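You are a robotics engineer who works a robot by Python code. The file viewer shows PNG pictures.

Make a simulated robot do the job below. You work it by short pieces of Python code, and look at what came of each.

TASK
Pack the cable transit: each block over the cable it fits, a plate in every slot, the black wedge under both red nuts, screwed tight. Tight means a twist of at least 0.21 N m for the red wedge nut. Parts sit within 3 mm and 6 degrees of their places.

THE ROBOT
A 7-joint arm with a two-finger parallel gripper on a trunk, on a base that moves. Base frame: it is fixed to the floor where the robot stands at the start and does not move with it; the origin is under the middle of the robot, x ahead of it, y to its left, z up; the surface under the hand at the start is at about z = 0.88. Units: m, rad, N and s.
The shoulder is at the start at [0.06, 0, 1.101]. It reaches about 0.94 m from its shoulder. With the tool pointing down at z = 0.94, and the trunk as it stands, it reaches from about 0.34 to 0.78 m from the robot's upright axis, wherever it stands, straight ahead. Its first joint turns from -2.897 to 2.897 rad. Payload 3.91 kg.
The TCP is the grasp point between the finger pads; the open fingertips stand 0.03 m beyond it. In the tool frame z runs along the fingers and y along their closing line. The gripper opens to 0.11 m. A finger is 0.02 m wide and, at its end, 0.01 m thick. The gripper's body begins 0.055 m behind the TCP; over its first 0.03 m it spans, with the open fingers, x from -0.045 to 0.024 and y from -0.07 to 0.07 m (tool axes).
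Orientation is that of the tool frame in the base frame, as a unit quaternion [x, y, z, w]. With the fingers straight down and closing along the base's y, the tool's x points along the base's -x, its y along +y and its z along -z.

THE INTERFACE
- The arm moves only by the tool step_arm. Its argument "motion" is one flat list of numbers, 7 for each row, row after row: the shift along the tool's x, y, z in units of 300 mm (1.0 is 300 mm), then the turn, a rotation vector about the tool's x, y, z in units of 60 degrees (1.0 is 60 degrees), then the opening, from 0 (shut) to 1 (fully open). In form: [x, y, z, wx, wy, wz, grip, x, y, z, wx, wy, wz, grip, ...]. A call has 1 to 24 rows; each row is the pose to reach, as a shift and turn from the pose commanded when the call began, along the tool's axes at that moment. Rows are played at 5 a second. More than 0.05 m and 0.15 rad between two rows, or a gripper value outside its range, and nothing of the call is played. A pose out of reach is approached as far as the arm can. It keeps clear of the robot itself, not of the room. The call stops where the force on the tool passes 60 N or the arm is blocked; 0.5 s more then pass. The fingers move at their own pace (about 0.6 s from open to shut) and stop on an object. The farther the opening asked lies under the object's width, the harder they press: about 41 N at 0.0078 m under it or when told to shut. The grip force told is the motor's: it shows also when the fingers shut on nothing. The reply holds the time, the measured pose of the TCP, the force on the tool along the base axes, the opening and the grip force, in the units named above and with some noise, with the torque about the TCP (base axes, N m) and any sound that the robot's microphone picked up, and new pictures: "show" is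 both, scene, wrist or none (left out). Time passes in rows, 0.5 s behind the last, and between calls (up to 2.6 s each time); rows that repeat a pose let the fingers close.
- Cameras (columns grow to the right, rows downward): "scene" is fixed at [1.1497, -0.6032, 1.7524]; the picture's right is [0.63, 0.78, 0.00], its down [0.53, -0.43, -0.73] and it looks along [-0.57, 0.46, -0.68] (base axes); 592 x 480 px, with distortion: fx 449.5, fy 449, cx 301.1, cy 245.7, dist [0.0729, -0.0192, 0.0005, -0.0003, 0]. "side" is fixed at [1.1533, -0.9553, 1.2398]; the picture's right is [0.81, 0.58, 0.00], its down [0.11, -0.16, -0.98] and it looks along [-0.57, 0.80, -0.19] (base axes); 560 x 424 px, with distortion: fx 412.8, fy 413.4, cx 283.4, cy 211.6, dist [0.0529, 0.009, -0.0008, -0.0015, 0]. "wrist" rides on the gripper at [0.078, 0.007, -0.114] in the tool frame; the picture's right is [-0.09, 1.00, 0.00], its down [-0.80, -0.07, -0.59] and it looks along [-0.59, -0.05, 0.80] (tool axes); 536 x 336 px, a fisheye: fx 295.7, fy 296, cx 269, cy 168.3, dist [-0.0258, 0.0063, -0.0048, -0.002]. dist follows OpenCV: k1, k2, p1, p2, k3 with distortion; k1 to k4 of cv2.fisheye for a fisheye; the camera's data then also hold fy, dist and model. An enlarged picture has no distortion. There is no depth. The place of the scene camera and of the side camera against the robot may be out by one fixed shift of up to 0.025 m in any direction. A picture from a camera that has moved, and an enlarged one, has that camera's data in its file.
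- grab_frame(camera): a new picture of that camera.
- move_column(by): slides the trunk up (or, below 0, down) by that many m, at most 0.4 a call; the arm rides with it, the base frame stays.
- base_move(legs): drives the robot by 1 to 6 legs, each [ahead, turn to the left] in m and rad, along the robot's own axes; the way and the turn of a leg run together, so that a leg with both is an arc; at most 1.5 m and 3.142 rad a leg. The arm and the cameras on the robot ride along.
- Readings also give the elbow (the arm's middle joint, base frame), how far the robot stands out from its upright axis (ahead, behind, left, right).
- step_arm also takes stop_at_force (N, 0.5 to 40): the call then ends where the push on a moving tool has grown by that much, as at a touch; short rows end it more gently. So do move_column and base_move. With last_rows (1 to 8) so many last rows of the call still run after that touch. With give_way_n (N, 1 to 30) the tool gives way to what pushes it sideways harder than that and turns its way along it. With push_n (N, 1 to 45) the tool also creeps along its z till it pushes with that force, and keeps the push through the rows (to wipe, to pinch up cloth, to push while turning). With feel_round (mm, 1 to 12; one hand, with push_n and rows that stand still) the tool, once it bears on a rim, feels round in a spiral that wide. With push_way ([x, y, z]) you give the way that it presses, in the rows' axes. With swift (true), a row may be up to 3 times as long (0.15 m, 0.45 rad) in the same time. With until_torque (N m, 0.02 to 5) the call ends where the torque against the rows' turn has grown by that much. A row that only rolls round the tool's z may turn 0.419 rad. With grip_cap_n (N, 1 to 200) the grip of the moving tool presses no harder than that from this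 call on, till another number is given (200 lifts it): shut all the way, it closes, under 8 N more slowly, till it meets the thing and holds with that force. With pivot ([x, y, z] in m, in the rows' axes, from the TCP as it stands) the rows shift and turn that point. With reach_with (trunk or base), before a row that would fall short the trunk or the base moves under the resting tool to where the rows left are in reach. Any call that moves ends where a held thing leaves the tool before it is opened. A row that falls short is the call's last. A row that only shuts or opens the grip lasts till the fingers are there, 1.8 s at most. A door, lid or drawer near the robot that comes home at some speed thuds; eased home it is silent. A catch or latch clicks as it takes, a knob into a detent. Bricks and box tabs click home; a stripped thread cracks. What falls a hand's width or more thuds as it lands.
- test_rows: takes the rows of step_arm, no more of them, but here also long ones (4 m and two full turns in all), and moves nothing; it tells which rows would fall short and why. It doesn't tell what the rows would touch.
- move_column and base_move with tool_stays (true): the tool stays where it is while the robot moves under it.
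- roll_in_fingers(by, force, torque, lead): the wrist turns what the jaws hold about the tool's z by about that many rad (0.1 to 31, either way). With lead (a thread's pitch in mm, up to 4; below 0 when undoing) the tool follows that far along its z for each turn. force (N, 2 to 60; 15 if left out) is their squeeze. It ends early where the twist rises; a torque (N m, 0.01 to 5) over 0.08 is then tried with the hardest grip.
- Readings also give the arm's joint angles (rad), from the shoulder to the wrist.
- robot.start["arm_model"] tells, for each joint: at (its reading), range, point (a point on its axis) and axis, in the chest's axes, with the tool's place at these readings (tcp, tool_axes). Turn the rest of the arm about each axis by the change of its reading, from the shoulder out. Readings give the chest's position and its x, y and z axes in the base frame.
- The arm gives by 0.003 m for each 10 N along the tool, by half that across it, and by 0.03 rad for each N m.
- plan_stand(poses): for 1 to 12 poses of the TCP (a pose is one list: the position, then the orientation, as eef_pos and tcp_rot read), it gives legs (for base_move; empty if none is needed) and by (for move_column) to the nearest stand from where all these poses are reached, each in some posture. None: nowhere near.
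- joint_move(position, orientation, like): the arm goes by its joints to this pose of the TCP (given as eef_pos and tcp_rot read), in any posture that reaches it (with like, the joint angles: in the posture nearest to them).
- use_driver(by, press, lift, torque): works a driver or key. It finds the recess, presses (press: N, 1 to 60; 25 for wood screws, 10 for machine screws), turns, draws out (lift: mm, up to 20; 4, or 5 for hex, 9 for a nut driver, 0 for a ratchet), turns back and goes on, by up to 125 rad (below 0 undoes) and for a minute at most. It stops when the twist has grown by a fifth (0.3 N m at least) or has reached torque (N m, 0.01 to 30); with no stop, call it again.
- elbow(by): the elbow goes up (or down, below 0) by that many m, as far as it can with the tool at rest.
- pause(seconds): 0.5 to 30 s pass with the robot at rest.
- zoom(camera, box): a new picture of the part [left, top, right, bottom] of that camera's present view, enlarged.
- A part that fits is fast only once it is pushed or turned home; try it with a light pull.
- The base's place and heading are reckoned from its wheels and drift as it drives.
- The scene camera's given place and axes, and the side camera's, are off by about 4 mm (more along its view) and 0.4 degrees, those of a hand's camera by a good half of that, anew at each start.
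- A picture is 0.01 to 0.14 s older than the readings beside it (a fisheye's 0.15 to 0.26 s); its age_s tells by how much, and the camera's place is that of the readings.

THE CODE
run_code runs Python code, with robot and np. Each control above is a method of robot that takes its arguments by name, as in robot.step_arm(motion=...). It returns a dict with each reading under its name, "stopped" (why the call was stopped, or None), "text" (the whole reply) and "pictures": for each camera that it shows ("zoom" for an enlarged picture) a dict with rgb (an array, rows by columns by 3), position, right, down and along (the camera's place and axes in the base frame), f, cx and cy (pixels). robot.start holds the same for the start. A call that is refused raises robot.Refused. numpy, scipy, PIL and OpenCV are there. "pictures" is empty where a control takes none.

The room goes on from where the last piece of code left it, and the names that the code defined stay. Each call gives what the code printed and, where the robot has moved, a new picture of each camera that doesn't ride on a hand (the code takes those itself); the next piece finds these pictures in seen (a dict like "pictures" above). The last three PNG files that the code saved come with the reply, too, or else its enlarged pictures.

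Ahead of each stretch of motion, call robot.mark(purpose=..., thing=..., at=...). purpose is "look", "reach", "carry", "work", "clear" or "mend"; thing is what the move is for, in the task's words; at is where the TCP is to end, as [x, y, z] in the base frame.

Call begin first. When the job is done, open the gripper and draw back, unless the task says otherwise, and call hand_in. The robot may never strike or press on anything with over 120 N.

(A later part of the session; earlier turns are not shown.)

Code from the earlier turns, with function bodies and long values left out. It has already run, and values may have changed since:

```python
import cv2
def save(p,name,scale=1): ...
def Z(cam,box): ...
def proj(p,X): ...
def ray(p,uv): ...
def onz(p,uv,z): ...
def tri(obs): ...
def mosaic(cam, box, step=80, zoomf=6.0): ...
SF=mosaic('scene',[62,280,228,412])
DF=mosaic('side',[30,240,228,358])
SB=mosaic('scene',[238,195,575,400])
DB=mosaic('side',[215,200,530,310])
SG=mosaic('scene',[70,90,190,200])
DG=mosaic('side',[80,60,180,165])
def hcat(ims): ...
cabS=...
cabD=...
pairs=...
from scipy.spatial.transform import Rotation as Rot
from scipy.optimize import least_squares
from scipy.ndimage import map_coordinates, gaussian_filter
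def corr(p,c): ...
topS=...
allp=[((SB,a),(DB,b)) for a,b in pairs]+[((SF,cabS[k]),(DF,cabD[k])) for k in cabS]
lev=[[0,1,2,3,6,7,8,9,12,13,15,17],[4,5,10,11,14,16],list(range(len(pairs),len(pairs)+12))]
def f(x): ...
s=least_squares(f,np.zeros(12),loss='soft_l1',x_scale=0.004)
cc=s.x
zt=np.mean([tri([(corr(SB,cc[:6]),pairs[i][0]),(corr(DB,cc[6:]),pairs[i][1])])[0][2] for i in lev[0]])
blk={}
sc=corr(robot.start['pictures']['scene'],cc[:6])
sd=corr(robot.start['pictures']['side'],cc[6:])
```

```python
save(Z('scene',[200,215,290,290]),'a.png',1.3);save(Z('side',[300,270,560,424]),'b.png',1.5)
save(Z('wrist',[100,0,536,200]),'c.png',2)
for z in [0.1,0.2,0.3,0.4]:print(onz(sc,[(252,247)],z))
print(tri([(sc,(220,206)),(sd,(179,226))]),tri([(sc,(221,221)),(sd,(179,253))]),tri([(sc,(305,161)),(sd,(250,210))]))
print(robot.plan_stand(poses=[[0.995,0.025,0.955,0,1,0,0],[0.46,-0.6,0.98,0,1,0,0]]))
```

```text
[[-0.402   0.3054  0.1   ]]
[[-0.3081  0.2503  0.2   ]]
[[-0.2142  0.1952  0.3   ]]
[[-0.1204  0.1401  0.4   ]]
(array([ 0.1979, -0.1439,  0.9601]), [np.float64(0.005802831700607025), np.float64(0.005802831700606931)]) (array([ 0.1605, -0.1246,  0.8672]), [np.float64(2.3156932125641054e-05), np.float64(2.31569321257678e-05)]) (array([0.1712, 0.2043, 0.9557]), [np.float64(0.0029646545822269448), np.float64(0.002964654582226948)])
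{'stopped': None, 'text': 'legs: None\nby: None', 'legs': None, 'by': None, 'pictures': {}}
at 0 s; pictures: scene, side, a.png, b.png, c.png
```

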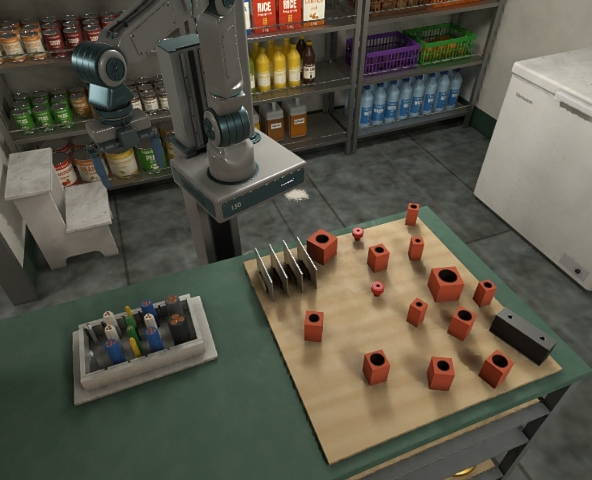

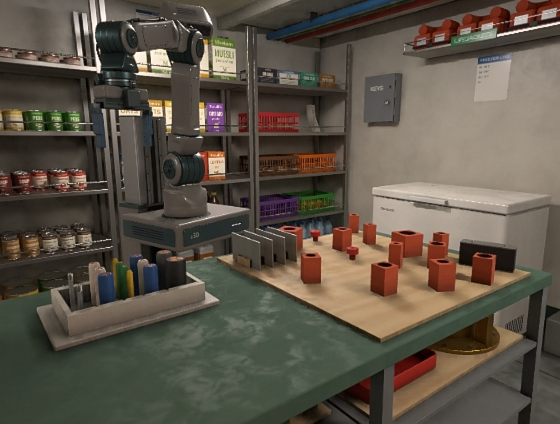

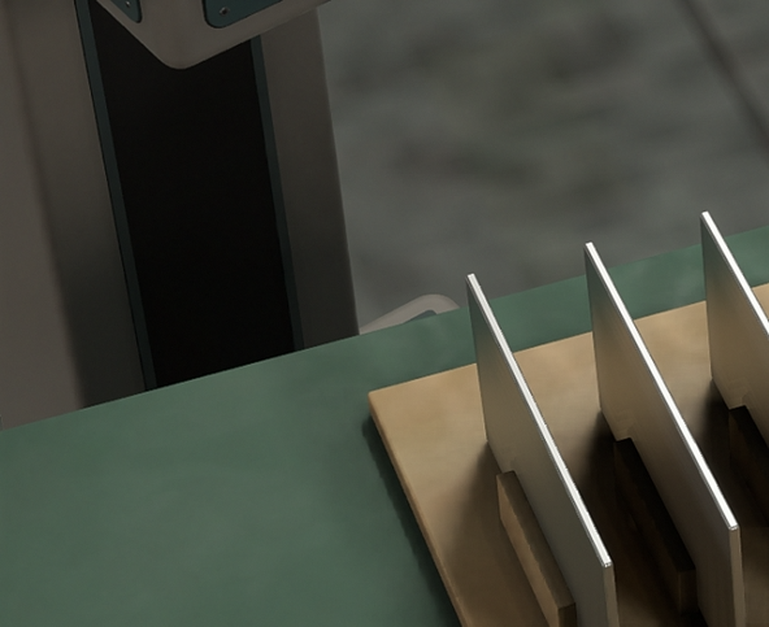

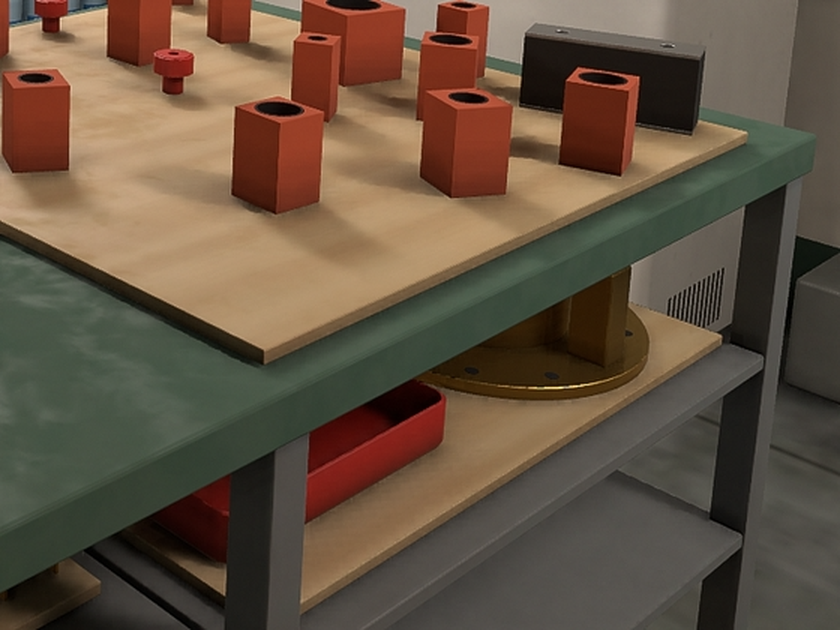

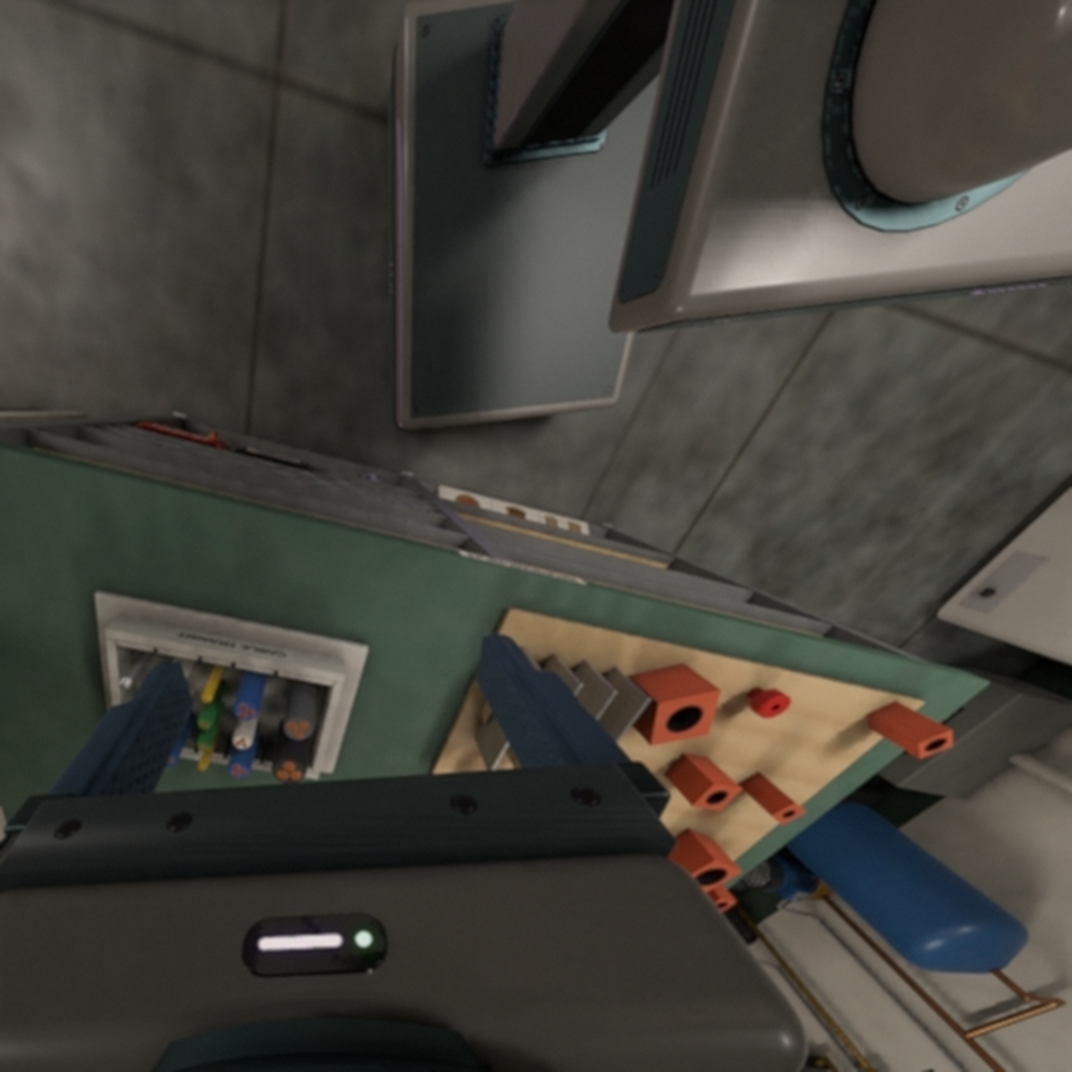

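```python
w=Z('wrist',[100,0,536,200]);print({a:b for a,b in w.items() if a!='rgb'},w['rgb'].shape)
for z in [0.2,0.26,0.3]:print(z,onz(w,np.array([(400,428),(618,403),(405,5)])/2,z))
print(onz(w,np.array([(0,447),(480,558),(990,682)])/2,0.88))
print(onz(w,np.array([(612,328),(1060,280)])/2,0.86))
w2=Z('wrist',[120,75,300,205]);print({a:b for a,b in w2.items() if a!='rgb'},w2['rgb'].shape);save(w2,'a.png',2)
w3=Z('wrist',[330,80,536,230]);print({a:b for a,b in w3.items() if a!='rgb'},w3['rgb'].shape);save(w3,'b.png',2)
```

```text
{'position': array([ 0.1994, -0.3527,  1.3302]), 'right': array([ 0.0884,  0.9961, -0.0011]), 'down': array([ 0.8001, -0.0703,  0.5957]), 'along': array([ 0.5934, -0.0535, -0.8032]), 'f': 219.0, 'cx': 166.0, 'cy': 366.9, 'age_s': 0.177} (536, 536, 3)
0.2 [[ 0.2444 -0.2134  0.2   ]
 [ 0.2416  0.2332  0.2   ]
 [-0.256  -0.2082  0.2   ]]
0.26 [[ 0.242  -0.2208  0.26  ]
 [ 0.2394  0.2021  0.26  ]
 [-0.2319 -0.2158  0.26  ]]
0.3 [[ 0.2404 -0.2258  0.3   ]
 [ 0.2379  0.1814  0.3   ]
 [-0.2157 -0.221   0.3   ]]
[[ 0.2003 -0.6406  0.88  ]
 [ 0.3299 -0.2183  0.88  ]
 [ 0.5242  0.3937  0.88  ]]
[[ 0.1677 -0.1278  0.86  ]
 [ 0.1701  0.2011  0.86  ]]
{'position': array([ 0.1994, -0.3527,  1.3302]), 'right': array([ 0.0884,  0.9961, -0.0011]), 'down': array([ 0.8001, -0.0703,  0.5957]), 'along': array([ 0.5934, -0.0535, -0.8032]), 'f': 778.6, 'cx': 450.9, 'cy': 355.5, 'age_s': 0.177} (536, 536, 3)
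{'position': array([ 0.1994, -0.3527,  1.3302]), 'right': array([ 0.0884,  0.9961, -0.0011]), 'down': array([ 0.8001, -0.0703,  0.5957]), 'along': array([ 0.5934, -0.0535, -0.8032]), 'f': 450.0, 'cx': -94.5, 'cy': 301.3, 'age_s': 0.177} (536, 536, 3)
at 0 s; pictures: a.png, b.png
```

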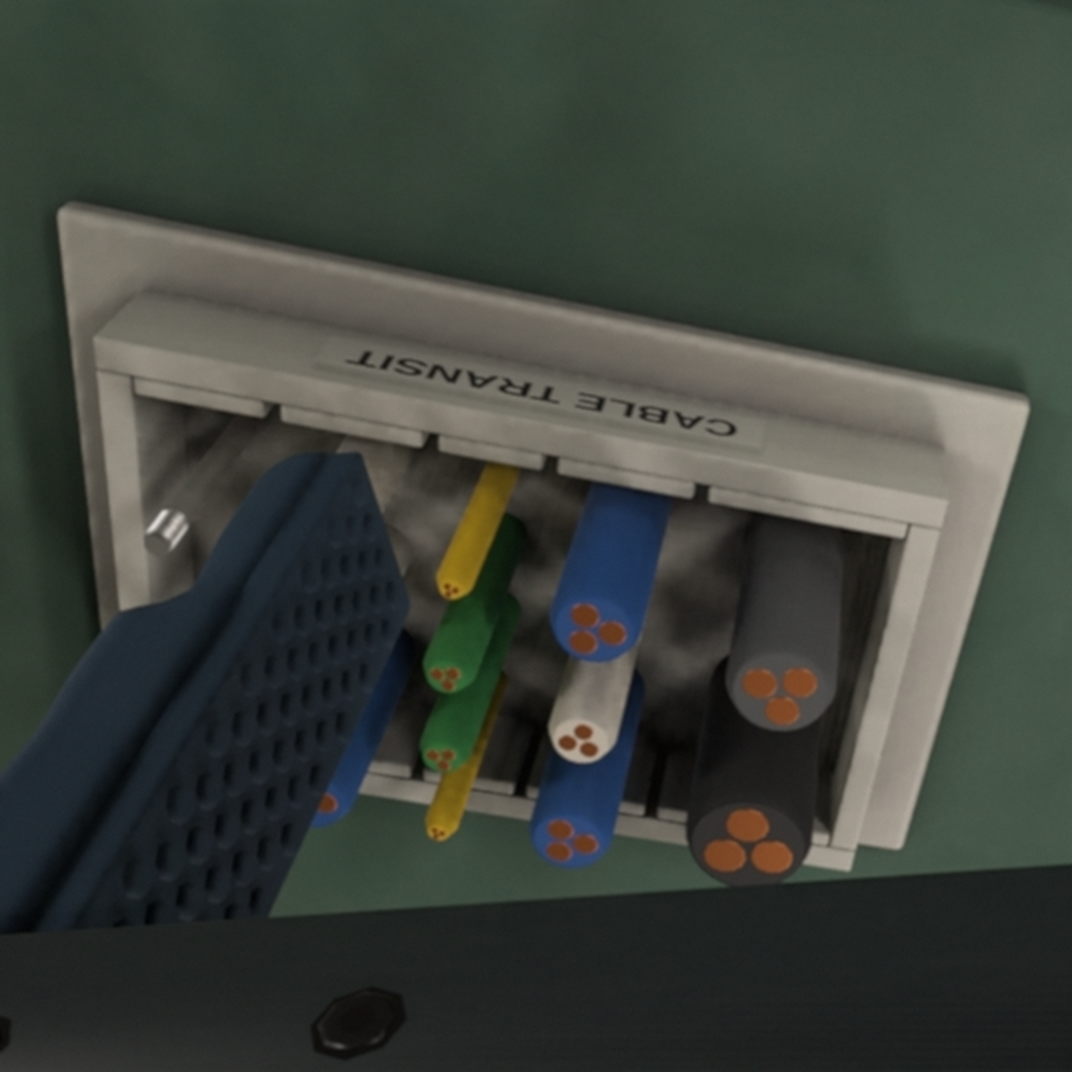

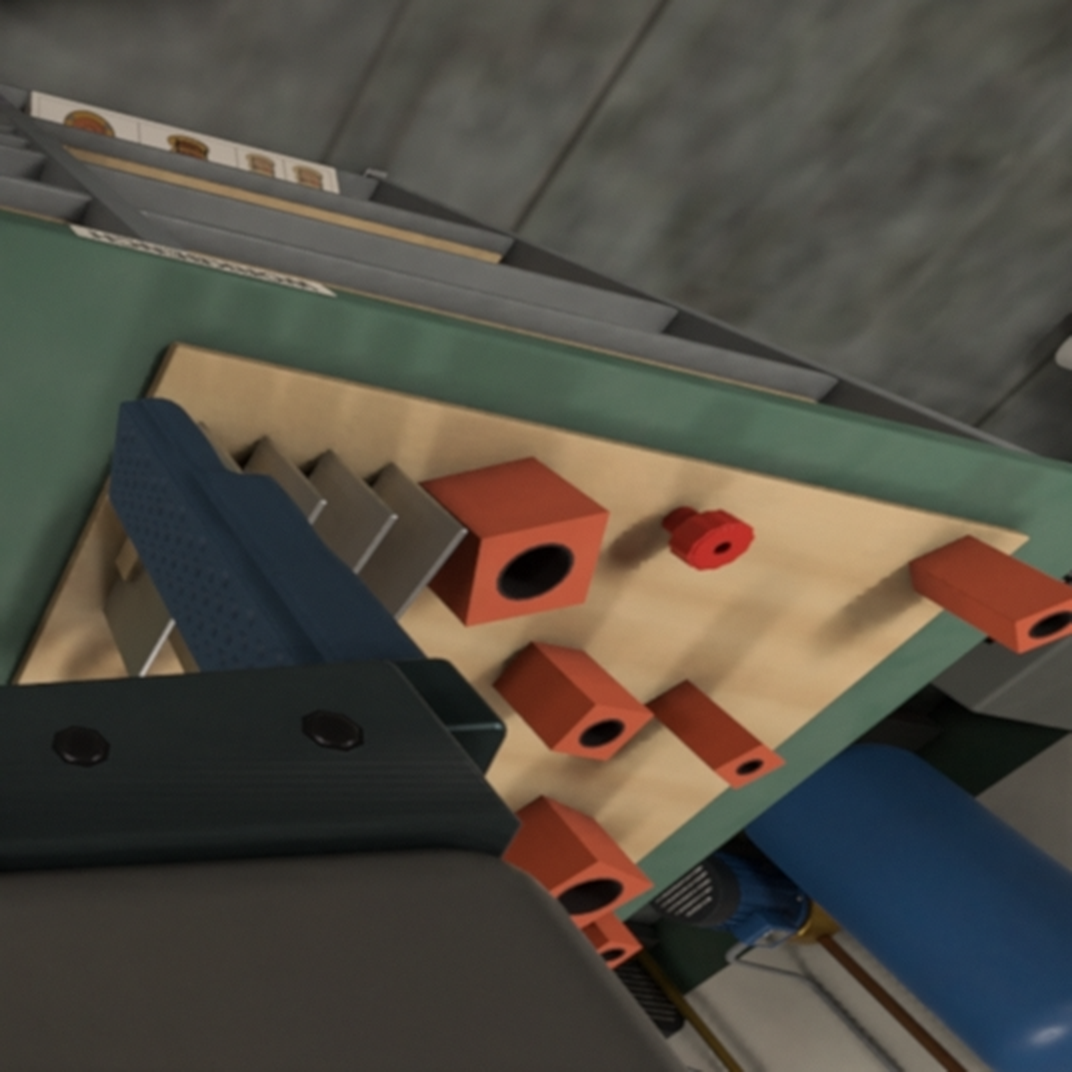

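```python
WF=Z('wrist',[150,95,275,205]); WB=Z('wrist',[410,110,536,230])
def prep(p,s=0.9):
    if '_g' not in p: p['_g']=[gaussian_filter(p['rgb'][...,i].astype(np.float32),s) for i in range(3)]
    return p['_g']
def find_edges(p,pc,X,T,rng=5,thr=2.5):
    """X points, T tangents (3D). returns edge pixel, normal, ok"""
    g=prep(p);uv=proj(pc,X);t=proj(pc,X+T*1e-4)-uv;t/=np.linalg.norm(t,axis=1)[:,None]+1e-12
    n=np.c_[-t[:,1],t[:,0]];s=np.arange(-rng-1,rng+1.01,0.25)
    prof=0
    for o in(-1.5,0,1.5):
        P=uv[:,None]+n[:,None]*s[None,:,None]+t[:,None]*o
        prof=prof+np.stack([map_coordinates(c,[P[...,1],P[...,0]],order=1,mode='nearest') for c in g],-1)/3
    d=np.linalg.norm(prof[:,4:]-prof[:,:-4],axis=2);sm=s[2:-2]
    i=np.argmax(d*np.exp(-0.5*(sm/(rng*1.2))**2),1);H,W=g[0].shape
    ok=(i>1)&(i<len(sm)-2)&(d[np.arange(len(i)),i]>thr)&(uv[:,0]>rng+4)&(uv[:,0]<W-rng-4)&(uv[:,1]>rng+4)&(uv[:,1]<H-rng-4)
    off=np.zeros(len(i))
    for j in np.where(ok)[0]:
        a=max(i[j]-6,0);b=min(i[j]+7,len(sm));w=np.maximum(d[j,a:b]-0.6*d[j,i[j]],0);off[j]=(w*sm[a:b]).sum()/w.sum()
    return uv+n*off[:,None],n,ok
def Rz(a): c,s=np.cos(a),np.sin(a);return np.array([[c,-s,0],[s,c,0],[0,0,1]])
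SG4=np.array([[1,1],[-1,1],[-1,-1],[1,-1]])
def box_edges(cen,R,half,campos,n=8,bottom=True,vis=None):
    """samples on visible edges; returns X,T,vis(list of edges)"""
    V=np.array([[sx,sy,sz] for sz in(1,-1) for sx,sy in SG4])*half
    if vis is None:
        l=R.T@(campos-cen);fv=[l[1]>half[1],l[0]<-half[0],l[1]<-half[1],l[0]>half[0]];top=l[2]>half[2]
        vis=[]
        for i in range(4):
            j=(i+1)%4
            if top or fv[i]:vis.append((i,j))
            if fv[i] and bottom:vis.append((i+4,j+4))
            if fv[i] or fv[i-1]:vis.append((i,i+4))
    V=cen+V@R.T;t=np.linspace(0.12,0.88,n)[:,None]
    X=np.vstack([V[a]+(V[b]-V[a])*t for a,b in vis]);T=np.vstack([np.tile((V[b]-V[a])/np.linalg.norm(V[b]-V[a]),(n,1)) for a,b in vis])
    return X,T,vis
def hidden(X,campos,boxes):
    h=np.zeros(len(X),bool)
    for cen,R,half in boxes:
        o=(X-cen)@R;d=(campos-X)@R;d[np.abs(d)<1e-9]=1e-9
        t1=(-half-o)/d;t2=(half-o)/d;tn=np.minimum(t1,t2).max(1);tf=np.maximum(t1,t2).min(1)
        h|=(tn<tf)&(tf>0)&(tn<1)
    return h
def cores(p,minA=6):
    im=cv2.GaussianBlur(p['rgb'],(0,0),0.7).astype(np.float32);r,g,b=im[...,0],im[...,1],im[...,2]
    m=((r>g*1.35)&(g>b*1.15)&(r>55)&(g>r*0.42)).astype(np.uint8)
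    n,lab,st,cen=cv2.connectedComponentsWithStats(m,connectivity=4)
    return [(cen[i],st[i,4]) for i in range(1,n) if st[i,4]>=minA]
def overlay(p,pts,col=(0,255,255),im=None,sc=1):
    im=cv2.resize(p['rgb'],None,fx=sc,fy=sc,interpolation=cv2.INTER_CUBIC) if im is None else im
    for u in np.atleast_2d(pts):
        if np.all(np.abs(u)<1e4): cv2.circle(im,(int(((u[0]+.5)*sc-.5)*16),int(((u[1]+.5)*sc-.5)*16)),16,col,-1,cv2.LINE_AA,4)
    return im
save(overlay(SF,[c for c,a in cores(SF)]),'a.png');save(overlay(WF,[c for c,a in cores(WF)],sc=2),'b.png');save(WB,'c.png',2)
```

```text
at 0 s; pictures: a.png, b.png, c.png
```

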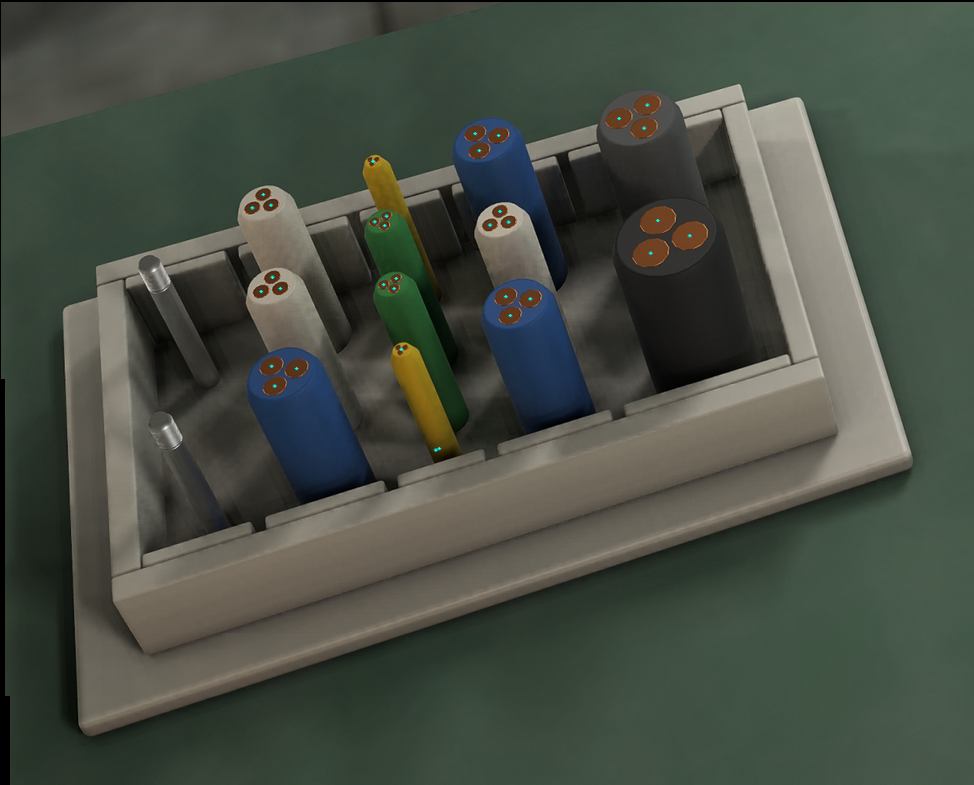

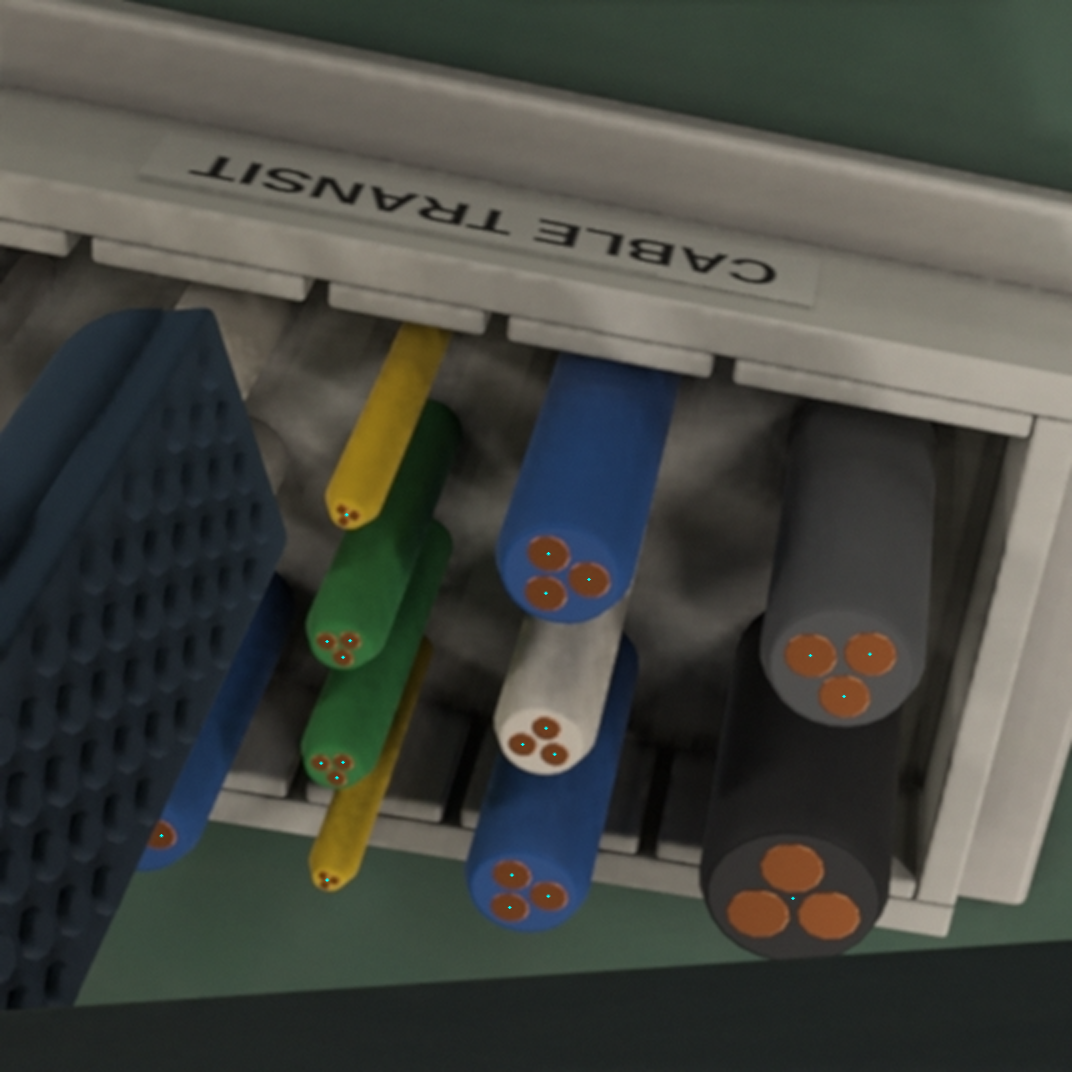

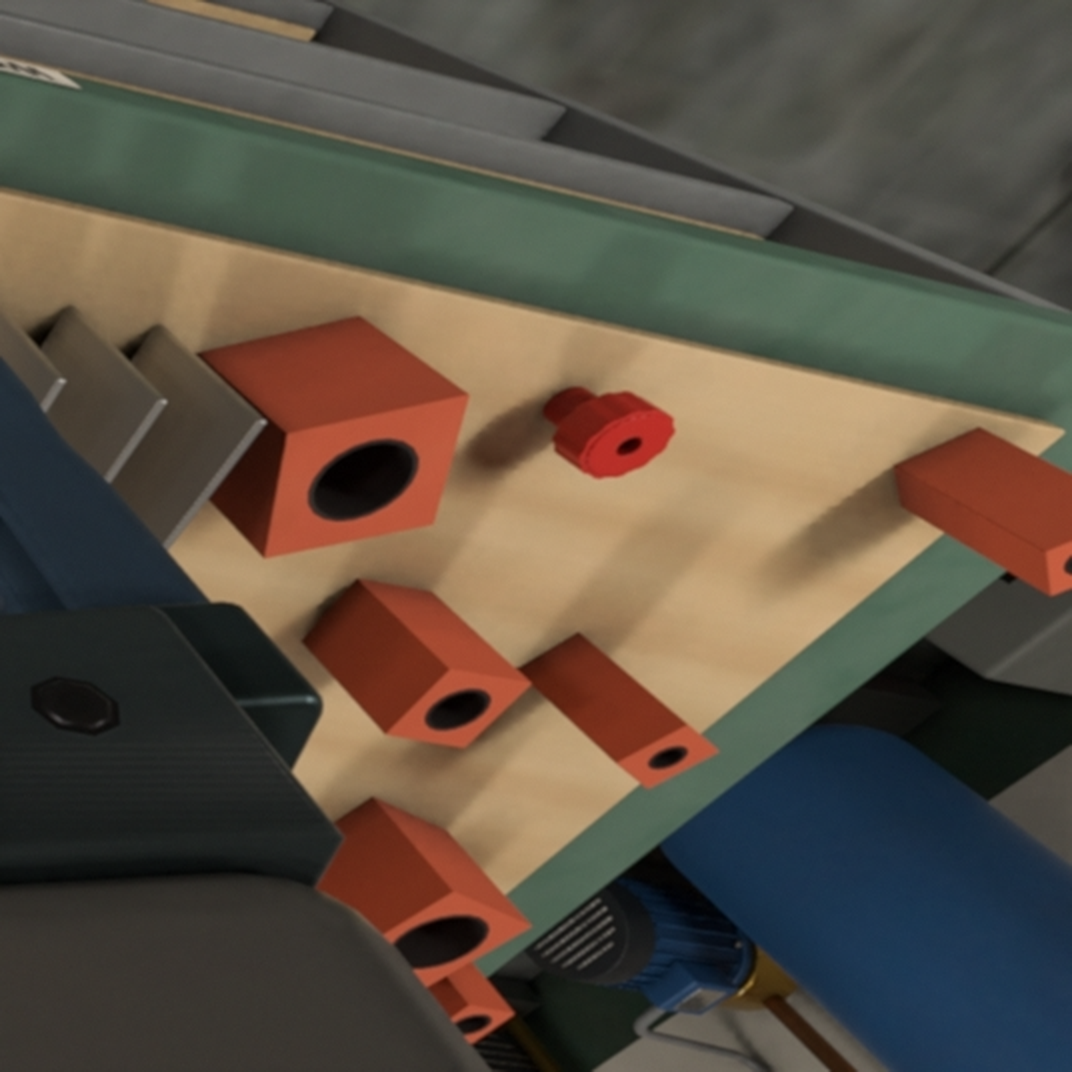

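```python
def cable_px(p,guess,rad):
    out={};C=cores(p)
    for k,g in guess.items():
        sel=[(c,a) for c,a in C if np.linalg.norm(c-np.array(g))<rad[k]]
        if sel: out[k]=np.mean([c for c,a in sel],0) if len(sel)==3 else sum(c*a for c,a in sel)/sum(a for c,a in sel)
    return out
CK=['w1','w2','b1','y1','g1','g2','y2','b2','w3','b3','gr','bk']
rad0=dict(w=15,b=22,y=8,g=12);rad={k:rad0[k[0]] for k in CK};rad['gr']=26;rad['bk']=34
pS=cable_px(SF,{k:cabS[k] for k in CK},rad)
pW=cable_px(WF,{k:np.array(v)/2 for k,v in dict(y1=(347,515),g1=(340,646),g2=(334,768),y2=(327,880),b2=(561,575),w3=(541,742),b3=(523,893),gr=(841,668),bk=(793,898)).items()},rad)
pD={k:np.array(cabD[k],float) for k in CK}
BK=list(topS);size={k:{0.03:0,0.04:1,0.06:2}[round(blk[k][3]+0.002,2)] for k in BK}
class Par:
    def __init__(s,**kw): s.d={k:np.atleast_1d(np.array(v,float)) for k,v in kw.items()}
    def vec(s): return np.concatenate(list(s.d.values()))
    def un(s,x):
        o={};i=0
        for k,v in s.d.items(): o[k]=x[i:i+len(v)];i+=len(v)
        return o
P=Par(cs=cc[:6],cd=cc[6:],sh=[-0.012,0.006,-0.02],cw=np.zeros(6),zt=0.95,h=0.06,sz=[0.028,0.038,0.058],zc=0.97,
      b=np.array([[blk[k][0]-0.012,blk[k][1]+0.006,blk[k][2]] for k in BK]).ravel(),c=np.array([tri([(SF,cabS[k]),(DF,cabD[k])])[0][:2] for k in CK]).ravel())
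def cams(q):
    sh=np.r_[q['sh'],0,0,0]
    return dict(s=q['cs']+sh,d=q['cd']+sh,w=q['cw'])
def bbox(q,k):
    i=BK.index(k);x,y,a=q['b'][3*i:3*i+3];s=q['sz'][size[k]]
    return np.array([x,y,q['zt'][0]-q['h'][0]/2]),Rz(a),np.array([s/2,s/2,q['h'][0]/2])
def corners(bx,top=1): return bx[0]+(np.c_[SG4,np.full(4,top)]*bx[2])@bx[1].T
def near(p,X,uv):
    U=proj(p,X);return U[np.argmin(np.linalg.norm(U-uv,axis=1))]-uv
wpts=[('A',1,(286,433)),('A',1,(468,394)),('A',1,(434,523)),('A',1,(266,557)),('A',-1,(358,316)),('B',1,(531,684)),('B',1,(465,748)),('B',-1,(303,641)),('D',1,(718,750)),('D',1,(648,788)),('C',-1,(894,465)),('C',-1,(979,428))]
dpts=[('I',1,(514,318)),('I',1,(612,314)),('I',1,(636,343)),('I',1,(532,347)),('I',-1,(532,502)),('I',-1,(634,497)),('J',1,(936,381)),('J',1,(1015,364)),('J',1,(1097,390)),('J',-1,(1010,577)),('J',-1,(1088,554)),('C',1,(803,83)),('C',-1,(859,197)),('E',1,(1245,205)),('E',-1,(1134,345)),('L',-1,(1636,508))]
def prior(q):
    return np.r_[q['cs'][:3]/0.004,q['cs'][3:]/0.005,q['cd'][:3]/0.004,q['cd'][3:]/0.005,q['sh']/0.02,q['cw'][:3]/0.002,q['cw'][3:]/0.003,(q['h']-0.06)/0.001]
def cabres(q,C):
    r=[];X={k:np.r_[q['c'][2*i:2*i+2],q['zc']] for i,k in enumerate(CK)}
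    for im,c,pp,sg in[(SF,'s',pS,0.4),(WF,'w',pW,0.4),(DF,'d',pD,1.5)]:
        r.append(((proj(corr(im,C[c]),np.array([X[k] for k in pp]))-np.array(list(pp.values())))/sg).ravel())
    return np.concatenate(r)
def f(x):
    q=P.un(x);C=cams(q);r=[prior(q),cabres(q,C)]
    ps=corr(SB,C['s']);pw=corr(WB,C['w']);pd=corr(DB,C['d'])
    for k in BK:
        for uv in topS[k]: r.append(near(ps,corners(bbox(q,k)),uv))
    for k,t,uv in wpts: r.append(near(pw,corners(bbox(q,k),t),np.array(uv)/2))
    for k,t,uv in dpts: r.append(near(pd,corners(bbox(q,k),t),np.array(uv)))
    return np.concatenate(r)
s=least_squares(f,P.vec(),loss='soft_l1',x_scale=0.003);q=P.un(s.x)
for k in['cs','cd','sh','cw','zt','h','sz','zc']:print(k,q[k])
print(np.sqrt(np.mean(s.fun**2)),np.abs(s.fun).max());x0=s.x
```

```text
cs [ 0.0005 -0.0006  0.0023 -0.0023  0.002   0.0026]
cd [-0.0007  0.0008 -0.0033  0.0027  0.0044 -0.0038]
sh [-0.0049  0.0056 -0.0188]
cw [ 0.     -0.0001  0.0001  0.0016  0.0005  0.0003]
zt [0.9471]
h [0.0592]
sz [0.0285 0.0384 0.0582]
zc [0.9706]
0.45665451317629163 1.9842462386652642
at 0 s; pictures: none, as the robot has not moved
```

```python
IM=[(SB,'s'),(DB,'d'),(WB,'w')]
for it in range(2):
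    q=P.un(x0);C=cams(q);obs=[]
    for im,c in IM:
        pc=corr(im,C[c])
        for k in BK:
            if c=='w' and k not in 'ABCD':continue
            X,T,vis=box_edges(*bbox(q,k),pc['position'],bottom=False)
            e,n,ok=find_edges(im,pc,X,T,rng=3);ok&=~hidden(X,pc['position'],[bbox(q,j) for j in BK if j!=k])
            obs.append((im,c,k,vis,e,n,ok))
    def f(x):
        q=P.un(x);C=cams(q);r=[prior(q),cabres(q,C)];pcs={c:corr(im,C[c]) for im,c in IM}
        for im,c,k,vis,e,n,ok in obs:
            X,_,_=box_edges(*bbox(q,k),None,vis=vis);r.append((((proj(pcs[c],X)-e)*n).sum(1)/0.5)[ok])
        for k,t,uv in dpts:
            if t<0:r.append(near(pcs['d'],corners(bbox(q,k),t),np.array(uv)))
        return np.concatenate(r)
    s=least_squares(f,x0,loss='cauchy',x_scale=0.003,max_nfev=15);x0=s.x
q=P.un(x0);C=cams(q)
for k in['cs','cd','sh','cw','zt','h','sz','zc']:print(k,q[k])
print(np.median(np.abs(s.fun))*0.5,len(s.fun))
cab={k:q['c'][2*i:2*i+2] for i,k in enumerate(CK)}
d=(cab['b1']-cab['w1'])+(cab['y2']-cab['y1'])+(cab['b3']-cab['b2'])+(cab['bk']-cab['gr']);psi=np.arctan2(d[1],d[0]);print(np.degrees(psi))
o=(cab['g1']+cab['g2'])/2
for k in CK:print(k,((cab[k]-o)@Rz(psi)[:2,:2]*1000).round(2))
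# holes: outer black ring, from colour
ps=corr(SB,C['s'])
def rect(p,cen,z,half,res=0.0001,yaw=0):
    g=np.arange(-half,half,res);a,b=np.meshgrid(g,g);X=np.c_[a.ravel(),-b.ravel(),np.zeros(a.size)]@Rz(yaw).T+np.r_[cen[:2],z]
    uv=proj(p,X).astype(np.float32);return cv2.remap(p['rgb'],uv[:,0].reshape(a.shape),uv[:,1].reshape(a.shape),cv2.INTER_CUBIC)
ims=[]
for k in BK:
    bx=bbox(q,k);r=rect(ps,bx[0],q['zt'][0],0.032,0.0002,q['b'][3*BK.index(k)+2]);m=(r[...,0]<90).astype(np.uint8)
    n,lab,st,cen=cv2.connectedComponentsWithStats(m);i=lab[160,160]
    print(k,bx[0][:2],np.degrees(q['b'][3*BK.index(k)+2]).round(1),'ring d',round(2*np.sqrt(st[i,4]/np.pi)*0.2,1),((cen[i]-160)*0.2).round(2))
    ims.append(np.clip(r.astype(float)**0.6*10,0,255).astype(np.uint8))
save(np.vstack([np.hstack(ims[i:i+4]) for i in(0,4,8)]),'a.png')
```

```text
cs [ 0.0012 -0.0006  0.0019 -0.0018  0.0036  0.0028]
cd [-0.0014  0.0008 -0.0034  0.0028  0.0044 -0.0039]
sh [-0.0031  0.0051 -0.0195]
cw [ 0.     -0.      0.0001  0.002   0.0006  0.0003]
zt [0.9464]
h [0.0594]
sz [0.0288 0.0387 0.0586]
zc [0.9697]
0.12478213668531195 1573
-17.29711509005852
w1 [-39.86 -39.21]
w2 [  0.03 -39.21]
b1 [ 39.81 -39.19]
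y1 [-44.82  -0.05]
g1 [-14.94   0.01]
g2 [14.94 -0.01]
y2 [44.84 -0.03]
b2 [-39.89  39.27]
w3 [-0.02 39.25]
b3 [39.87 39.26]
gr [-29.9   93.44]
bk [29.81 93.41]
A [ 0.4956 -0.003 ] 11.0 ring d 36.3 [-0.06 -0.11]
B [0.62  0.082] -16.9 ring d 24.4 [-0.07 -0.11]
C [0.5557 0.2886] 36.0 ring d 19.4 [ 0.19 -0.18]
D [0.6582 0.185 ] -39.3 ring d 14.6 [-0.11 -0.09]
E [0.7861 0.1419] -32.1 ring d 44.4 [-0.2  -0.13]
F [0.862  0.1894] -20.9 ring d 19.6 [-0.13 -0.18]
G [0.8008 0.0205] 7.9 ring d 14.7 [-0.06 -0.14]
H [0.8836 0.0734] 12.0 ring d 30.4 [ 0.   -0.18]
I [ 0.6818 -0.1885] 43.8 ring d 24.6 [-0.01 -0.21]
J [ 0.8422 -0.1568] -21.9 ring d 30.5 [-0.08 -0.06]
K [ 0.9333 -0.0654] -44.2 ring d 24.6 [-0.18 -0.04]
L [0.9958 0.0308] -0.3 ring d 30.5 [-0.04 -0.2 ]
at 0 s; pictures: a.png
```

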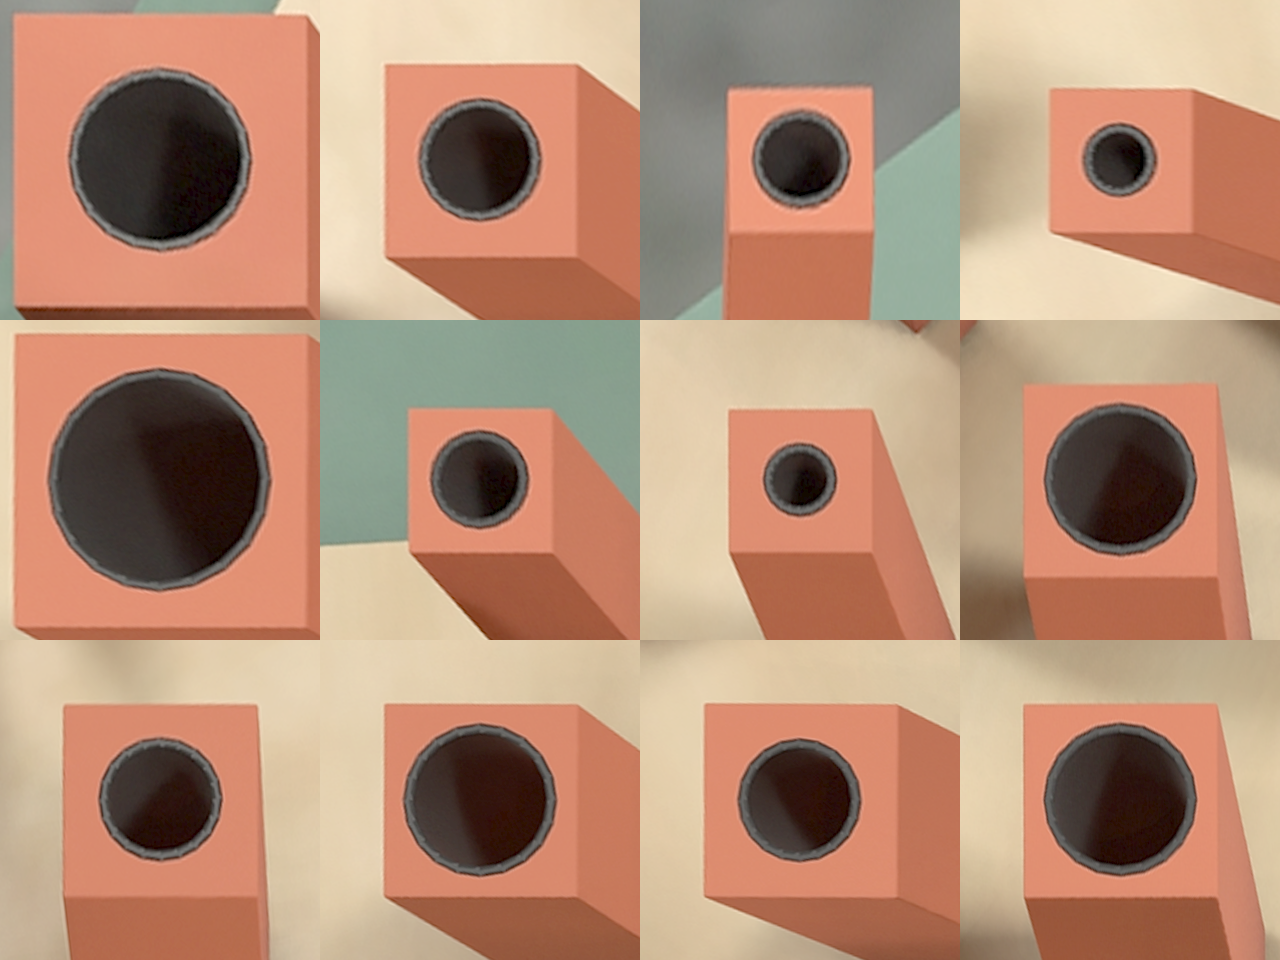

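```python
LAY=dict(w1=(-40,-39.4),w2=(0,-39.4),b1=(40,-39.4),y1=(-45,0),g1=(-15,0),g2=(15,0),y2=(45,0),b2=(-40,39.4),w3=(0,39.4),b3=(40,39.4),gr=(-30,93.8),bk=(30,93.8))
LAYa=np.array([LAY[k] for k in CK])/1000
f_old=f
def f2(x):
    q=P.un(x[:-3]);r=f_old(x[:-3])
    return np.r_[r,((q['c'].reshape(-1,2)-(x[-3:-1]+LAYa@Rz(x[-1])[:2,:2].T))/0.00005).ravel()]
s=least_squares(f2,np.r_[x0,o,psi],loss='cauchy',x_scale=0.003,max_nfev=25);x0=s.x[:-3];FO=s.x[-3:-1];psi=s.x[-1]
q=P.un(x0);C=cams(q)
for k in['cs','cd','sh','cw','zt','h','sz','zc']:print(k,q[k])
print(FO,np.degrees(psi))
RF=Rz(psi);F0=np.r_[FO,0]
def toF(X): return (np.atleast_2d(X)-F0)@RF
def frF(X): return np.array(X)@RF.T+F0
ps=corr(SF,C['s']);pd=corr(DF,C['d']);pw=corr(w2,C['w']);pwf=corr(WF,C['w'])
def T3(*o):
    X,r=tri(o);return (toF(X)[0]*1000).round(1),np.round(np.array(r)*1000,1)
h2=lambda a:(np.array(a)+.5)/2-.5
print('rim corners',T3((ps,(96,266)),(pd,(119,291)),(pw,h2((95,338)))),T3((ps,(741,85)),(pw,h2((948,498)))),T3((ps,(820,359)),(pd,(1017,255)),(pw,h2((852,871)))))
print('stud',T3((ps,(149,262)),(pd,(227,194)),(pw,h2((159,541)))),T3((ps,(161,420)),(pd,(279,258))))
print('base of wall',T3((ps,(147,654)),(pd,(225,567))),T3((ps,(836,432)),(pd,(1019,356))))
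print('floor at g1',T3((pwf,h2((435,425))),(ps,(437,352))))
ims=[]
for p_ in(ps,pw):
    r=rect(p_,frF([0,0.012,0]),0.9245,0.14,0.0003,psi);ims.append(r)
save(hcat(ims),'a.png')
```

```text
cs [ 0.0016 -0.0004  0.0025 -0.002   0.0038  0.003 ]
cd [-0.0011  0.0002 -0.0036  0.0028  0.0045 -0.0038]
sh [-0.0023  0.0046 -0.0192]
cw [-0.0008  0.0001  0.0003  0.0017  0.0003 -0.    ]
zt [0.946]
h [0.0594]
sz [0.0288 0.0388 0.0587]
zc [0.9693]
[ 0.4561 -0.5087] -17.30749336160418
rim corners (array([ -75.4, -109.1,  922.5]), array([0.4, 0.3, 0.1])) (array([-76. , 133.5, 921.4]), array([0.2, 0.2])) (array([ 72. , 134.1, 924.9]), array([2.5, 2.5, 1. ]))
stud (array([-36.8, -81.2, 959.1]), array([0.4, 0.5, 0.3])) (array([ 36.6, -81. , 960.2]), array([0.4, 0.4]))
base of wall (array([  75. , -109.1,  887.8]), array([0.3, 0.3])) (array([ 75.4, 132.9, 888.3]), array([0.2, 0.2]))
floor at g1 (array([-16.5,   0.8, 888.1]), array([0.8, 0.8]))
at 0 s; pictures: a.png
```

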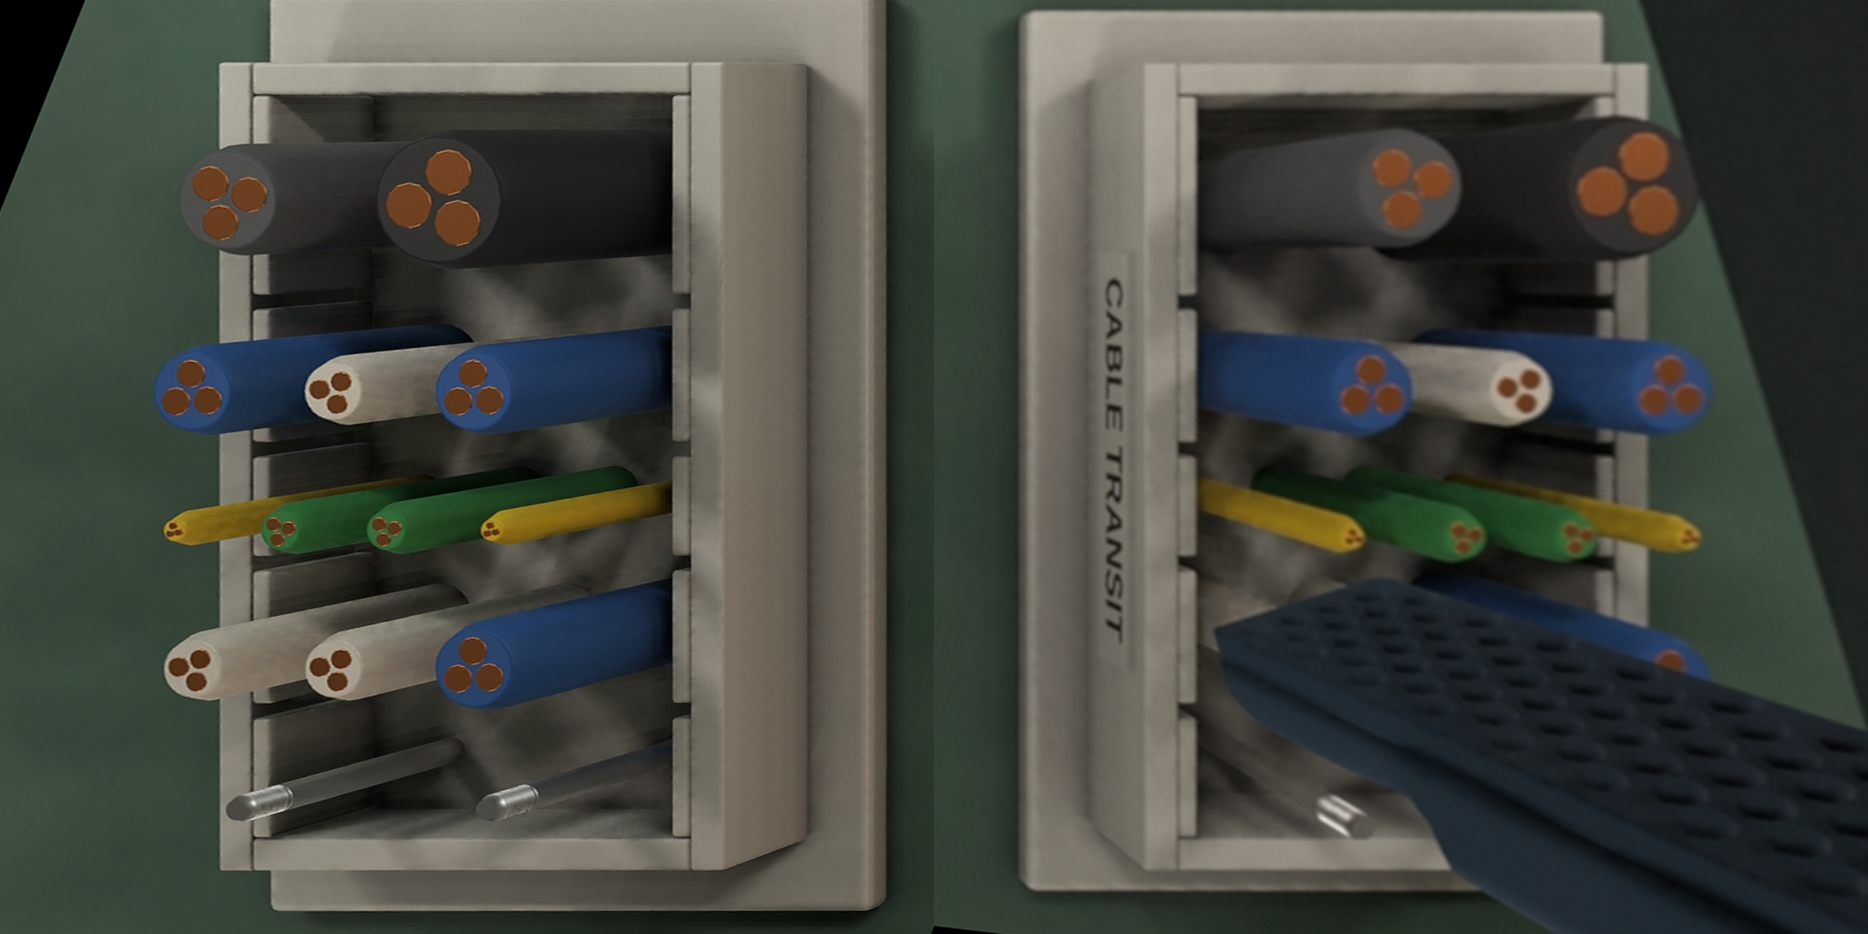

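```python
def crop(p,box,sc):
    x0_,y0_,x1_,y1_=box;q_={k:v for k,v in p.items() if k!='_g'}
    q_['rgb']=cv2.resize(p['rgb'][y0_:y1_,x0_:x1_],None,fx=sc,fy=sc,interpolation=cv2.INTER_CUBIC)
    q_['f']=p['f']*sc;q_['cx']=(p['cx']-x0_+.5)*sc-.5;q_['cy']=(p['cy']-y0_+.5)*sc-.5;return q_
def gam(im,g=0.7): return np.clip((im/255.)**g*255,0,255).astype(np.uint8)
sb=corr(SB,C['s']);db=corr(DB,C['d'])
n1=crop(sb,(780,500,900,630),4);n2=crop(db,(765,260,885,375),4);st=crop(pd,(200,175,320,320),4)
save(gam(hcat([n1['rgb'],n2['rgb'],st['rgb']])),'a.png')
pl1=crop(sb,(90,235,500,660),2);pl2=crop(db,(85,145,505,435),2)
save(gam(hcat([pl1['rgb'],pl2['rgb']])),'b.png')
wd1=crop(sb,(1470,650,1900,1030),2);wd2=crop(db,(1435,215,1805,450),2.4)
save(gam(hcat([wd1['rgb'],wd2['rgb']]),0.55),'c.png')
```

```text
at 0 s; pictures: a.png, b.png, c.png
```

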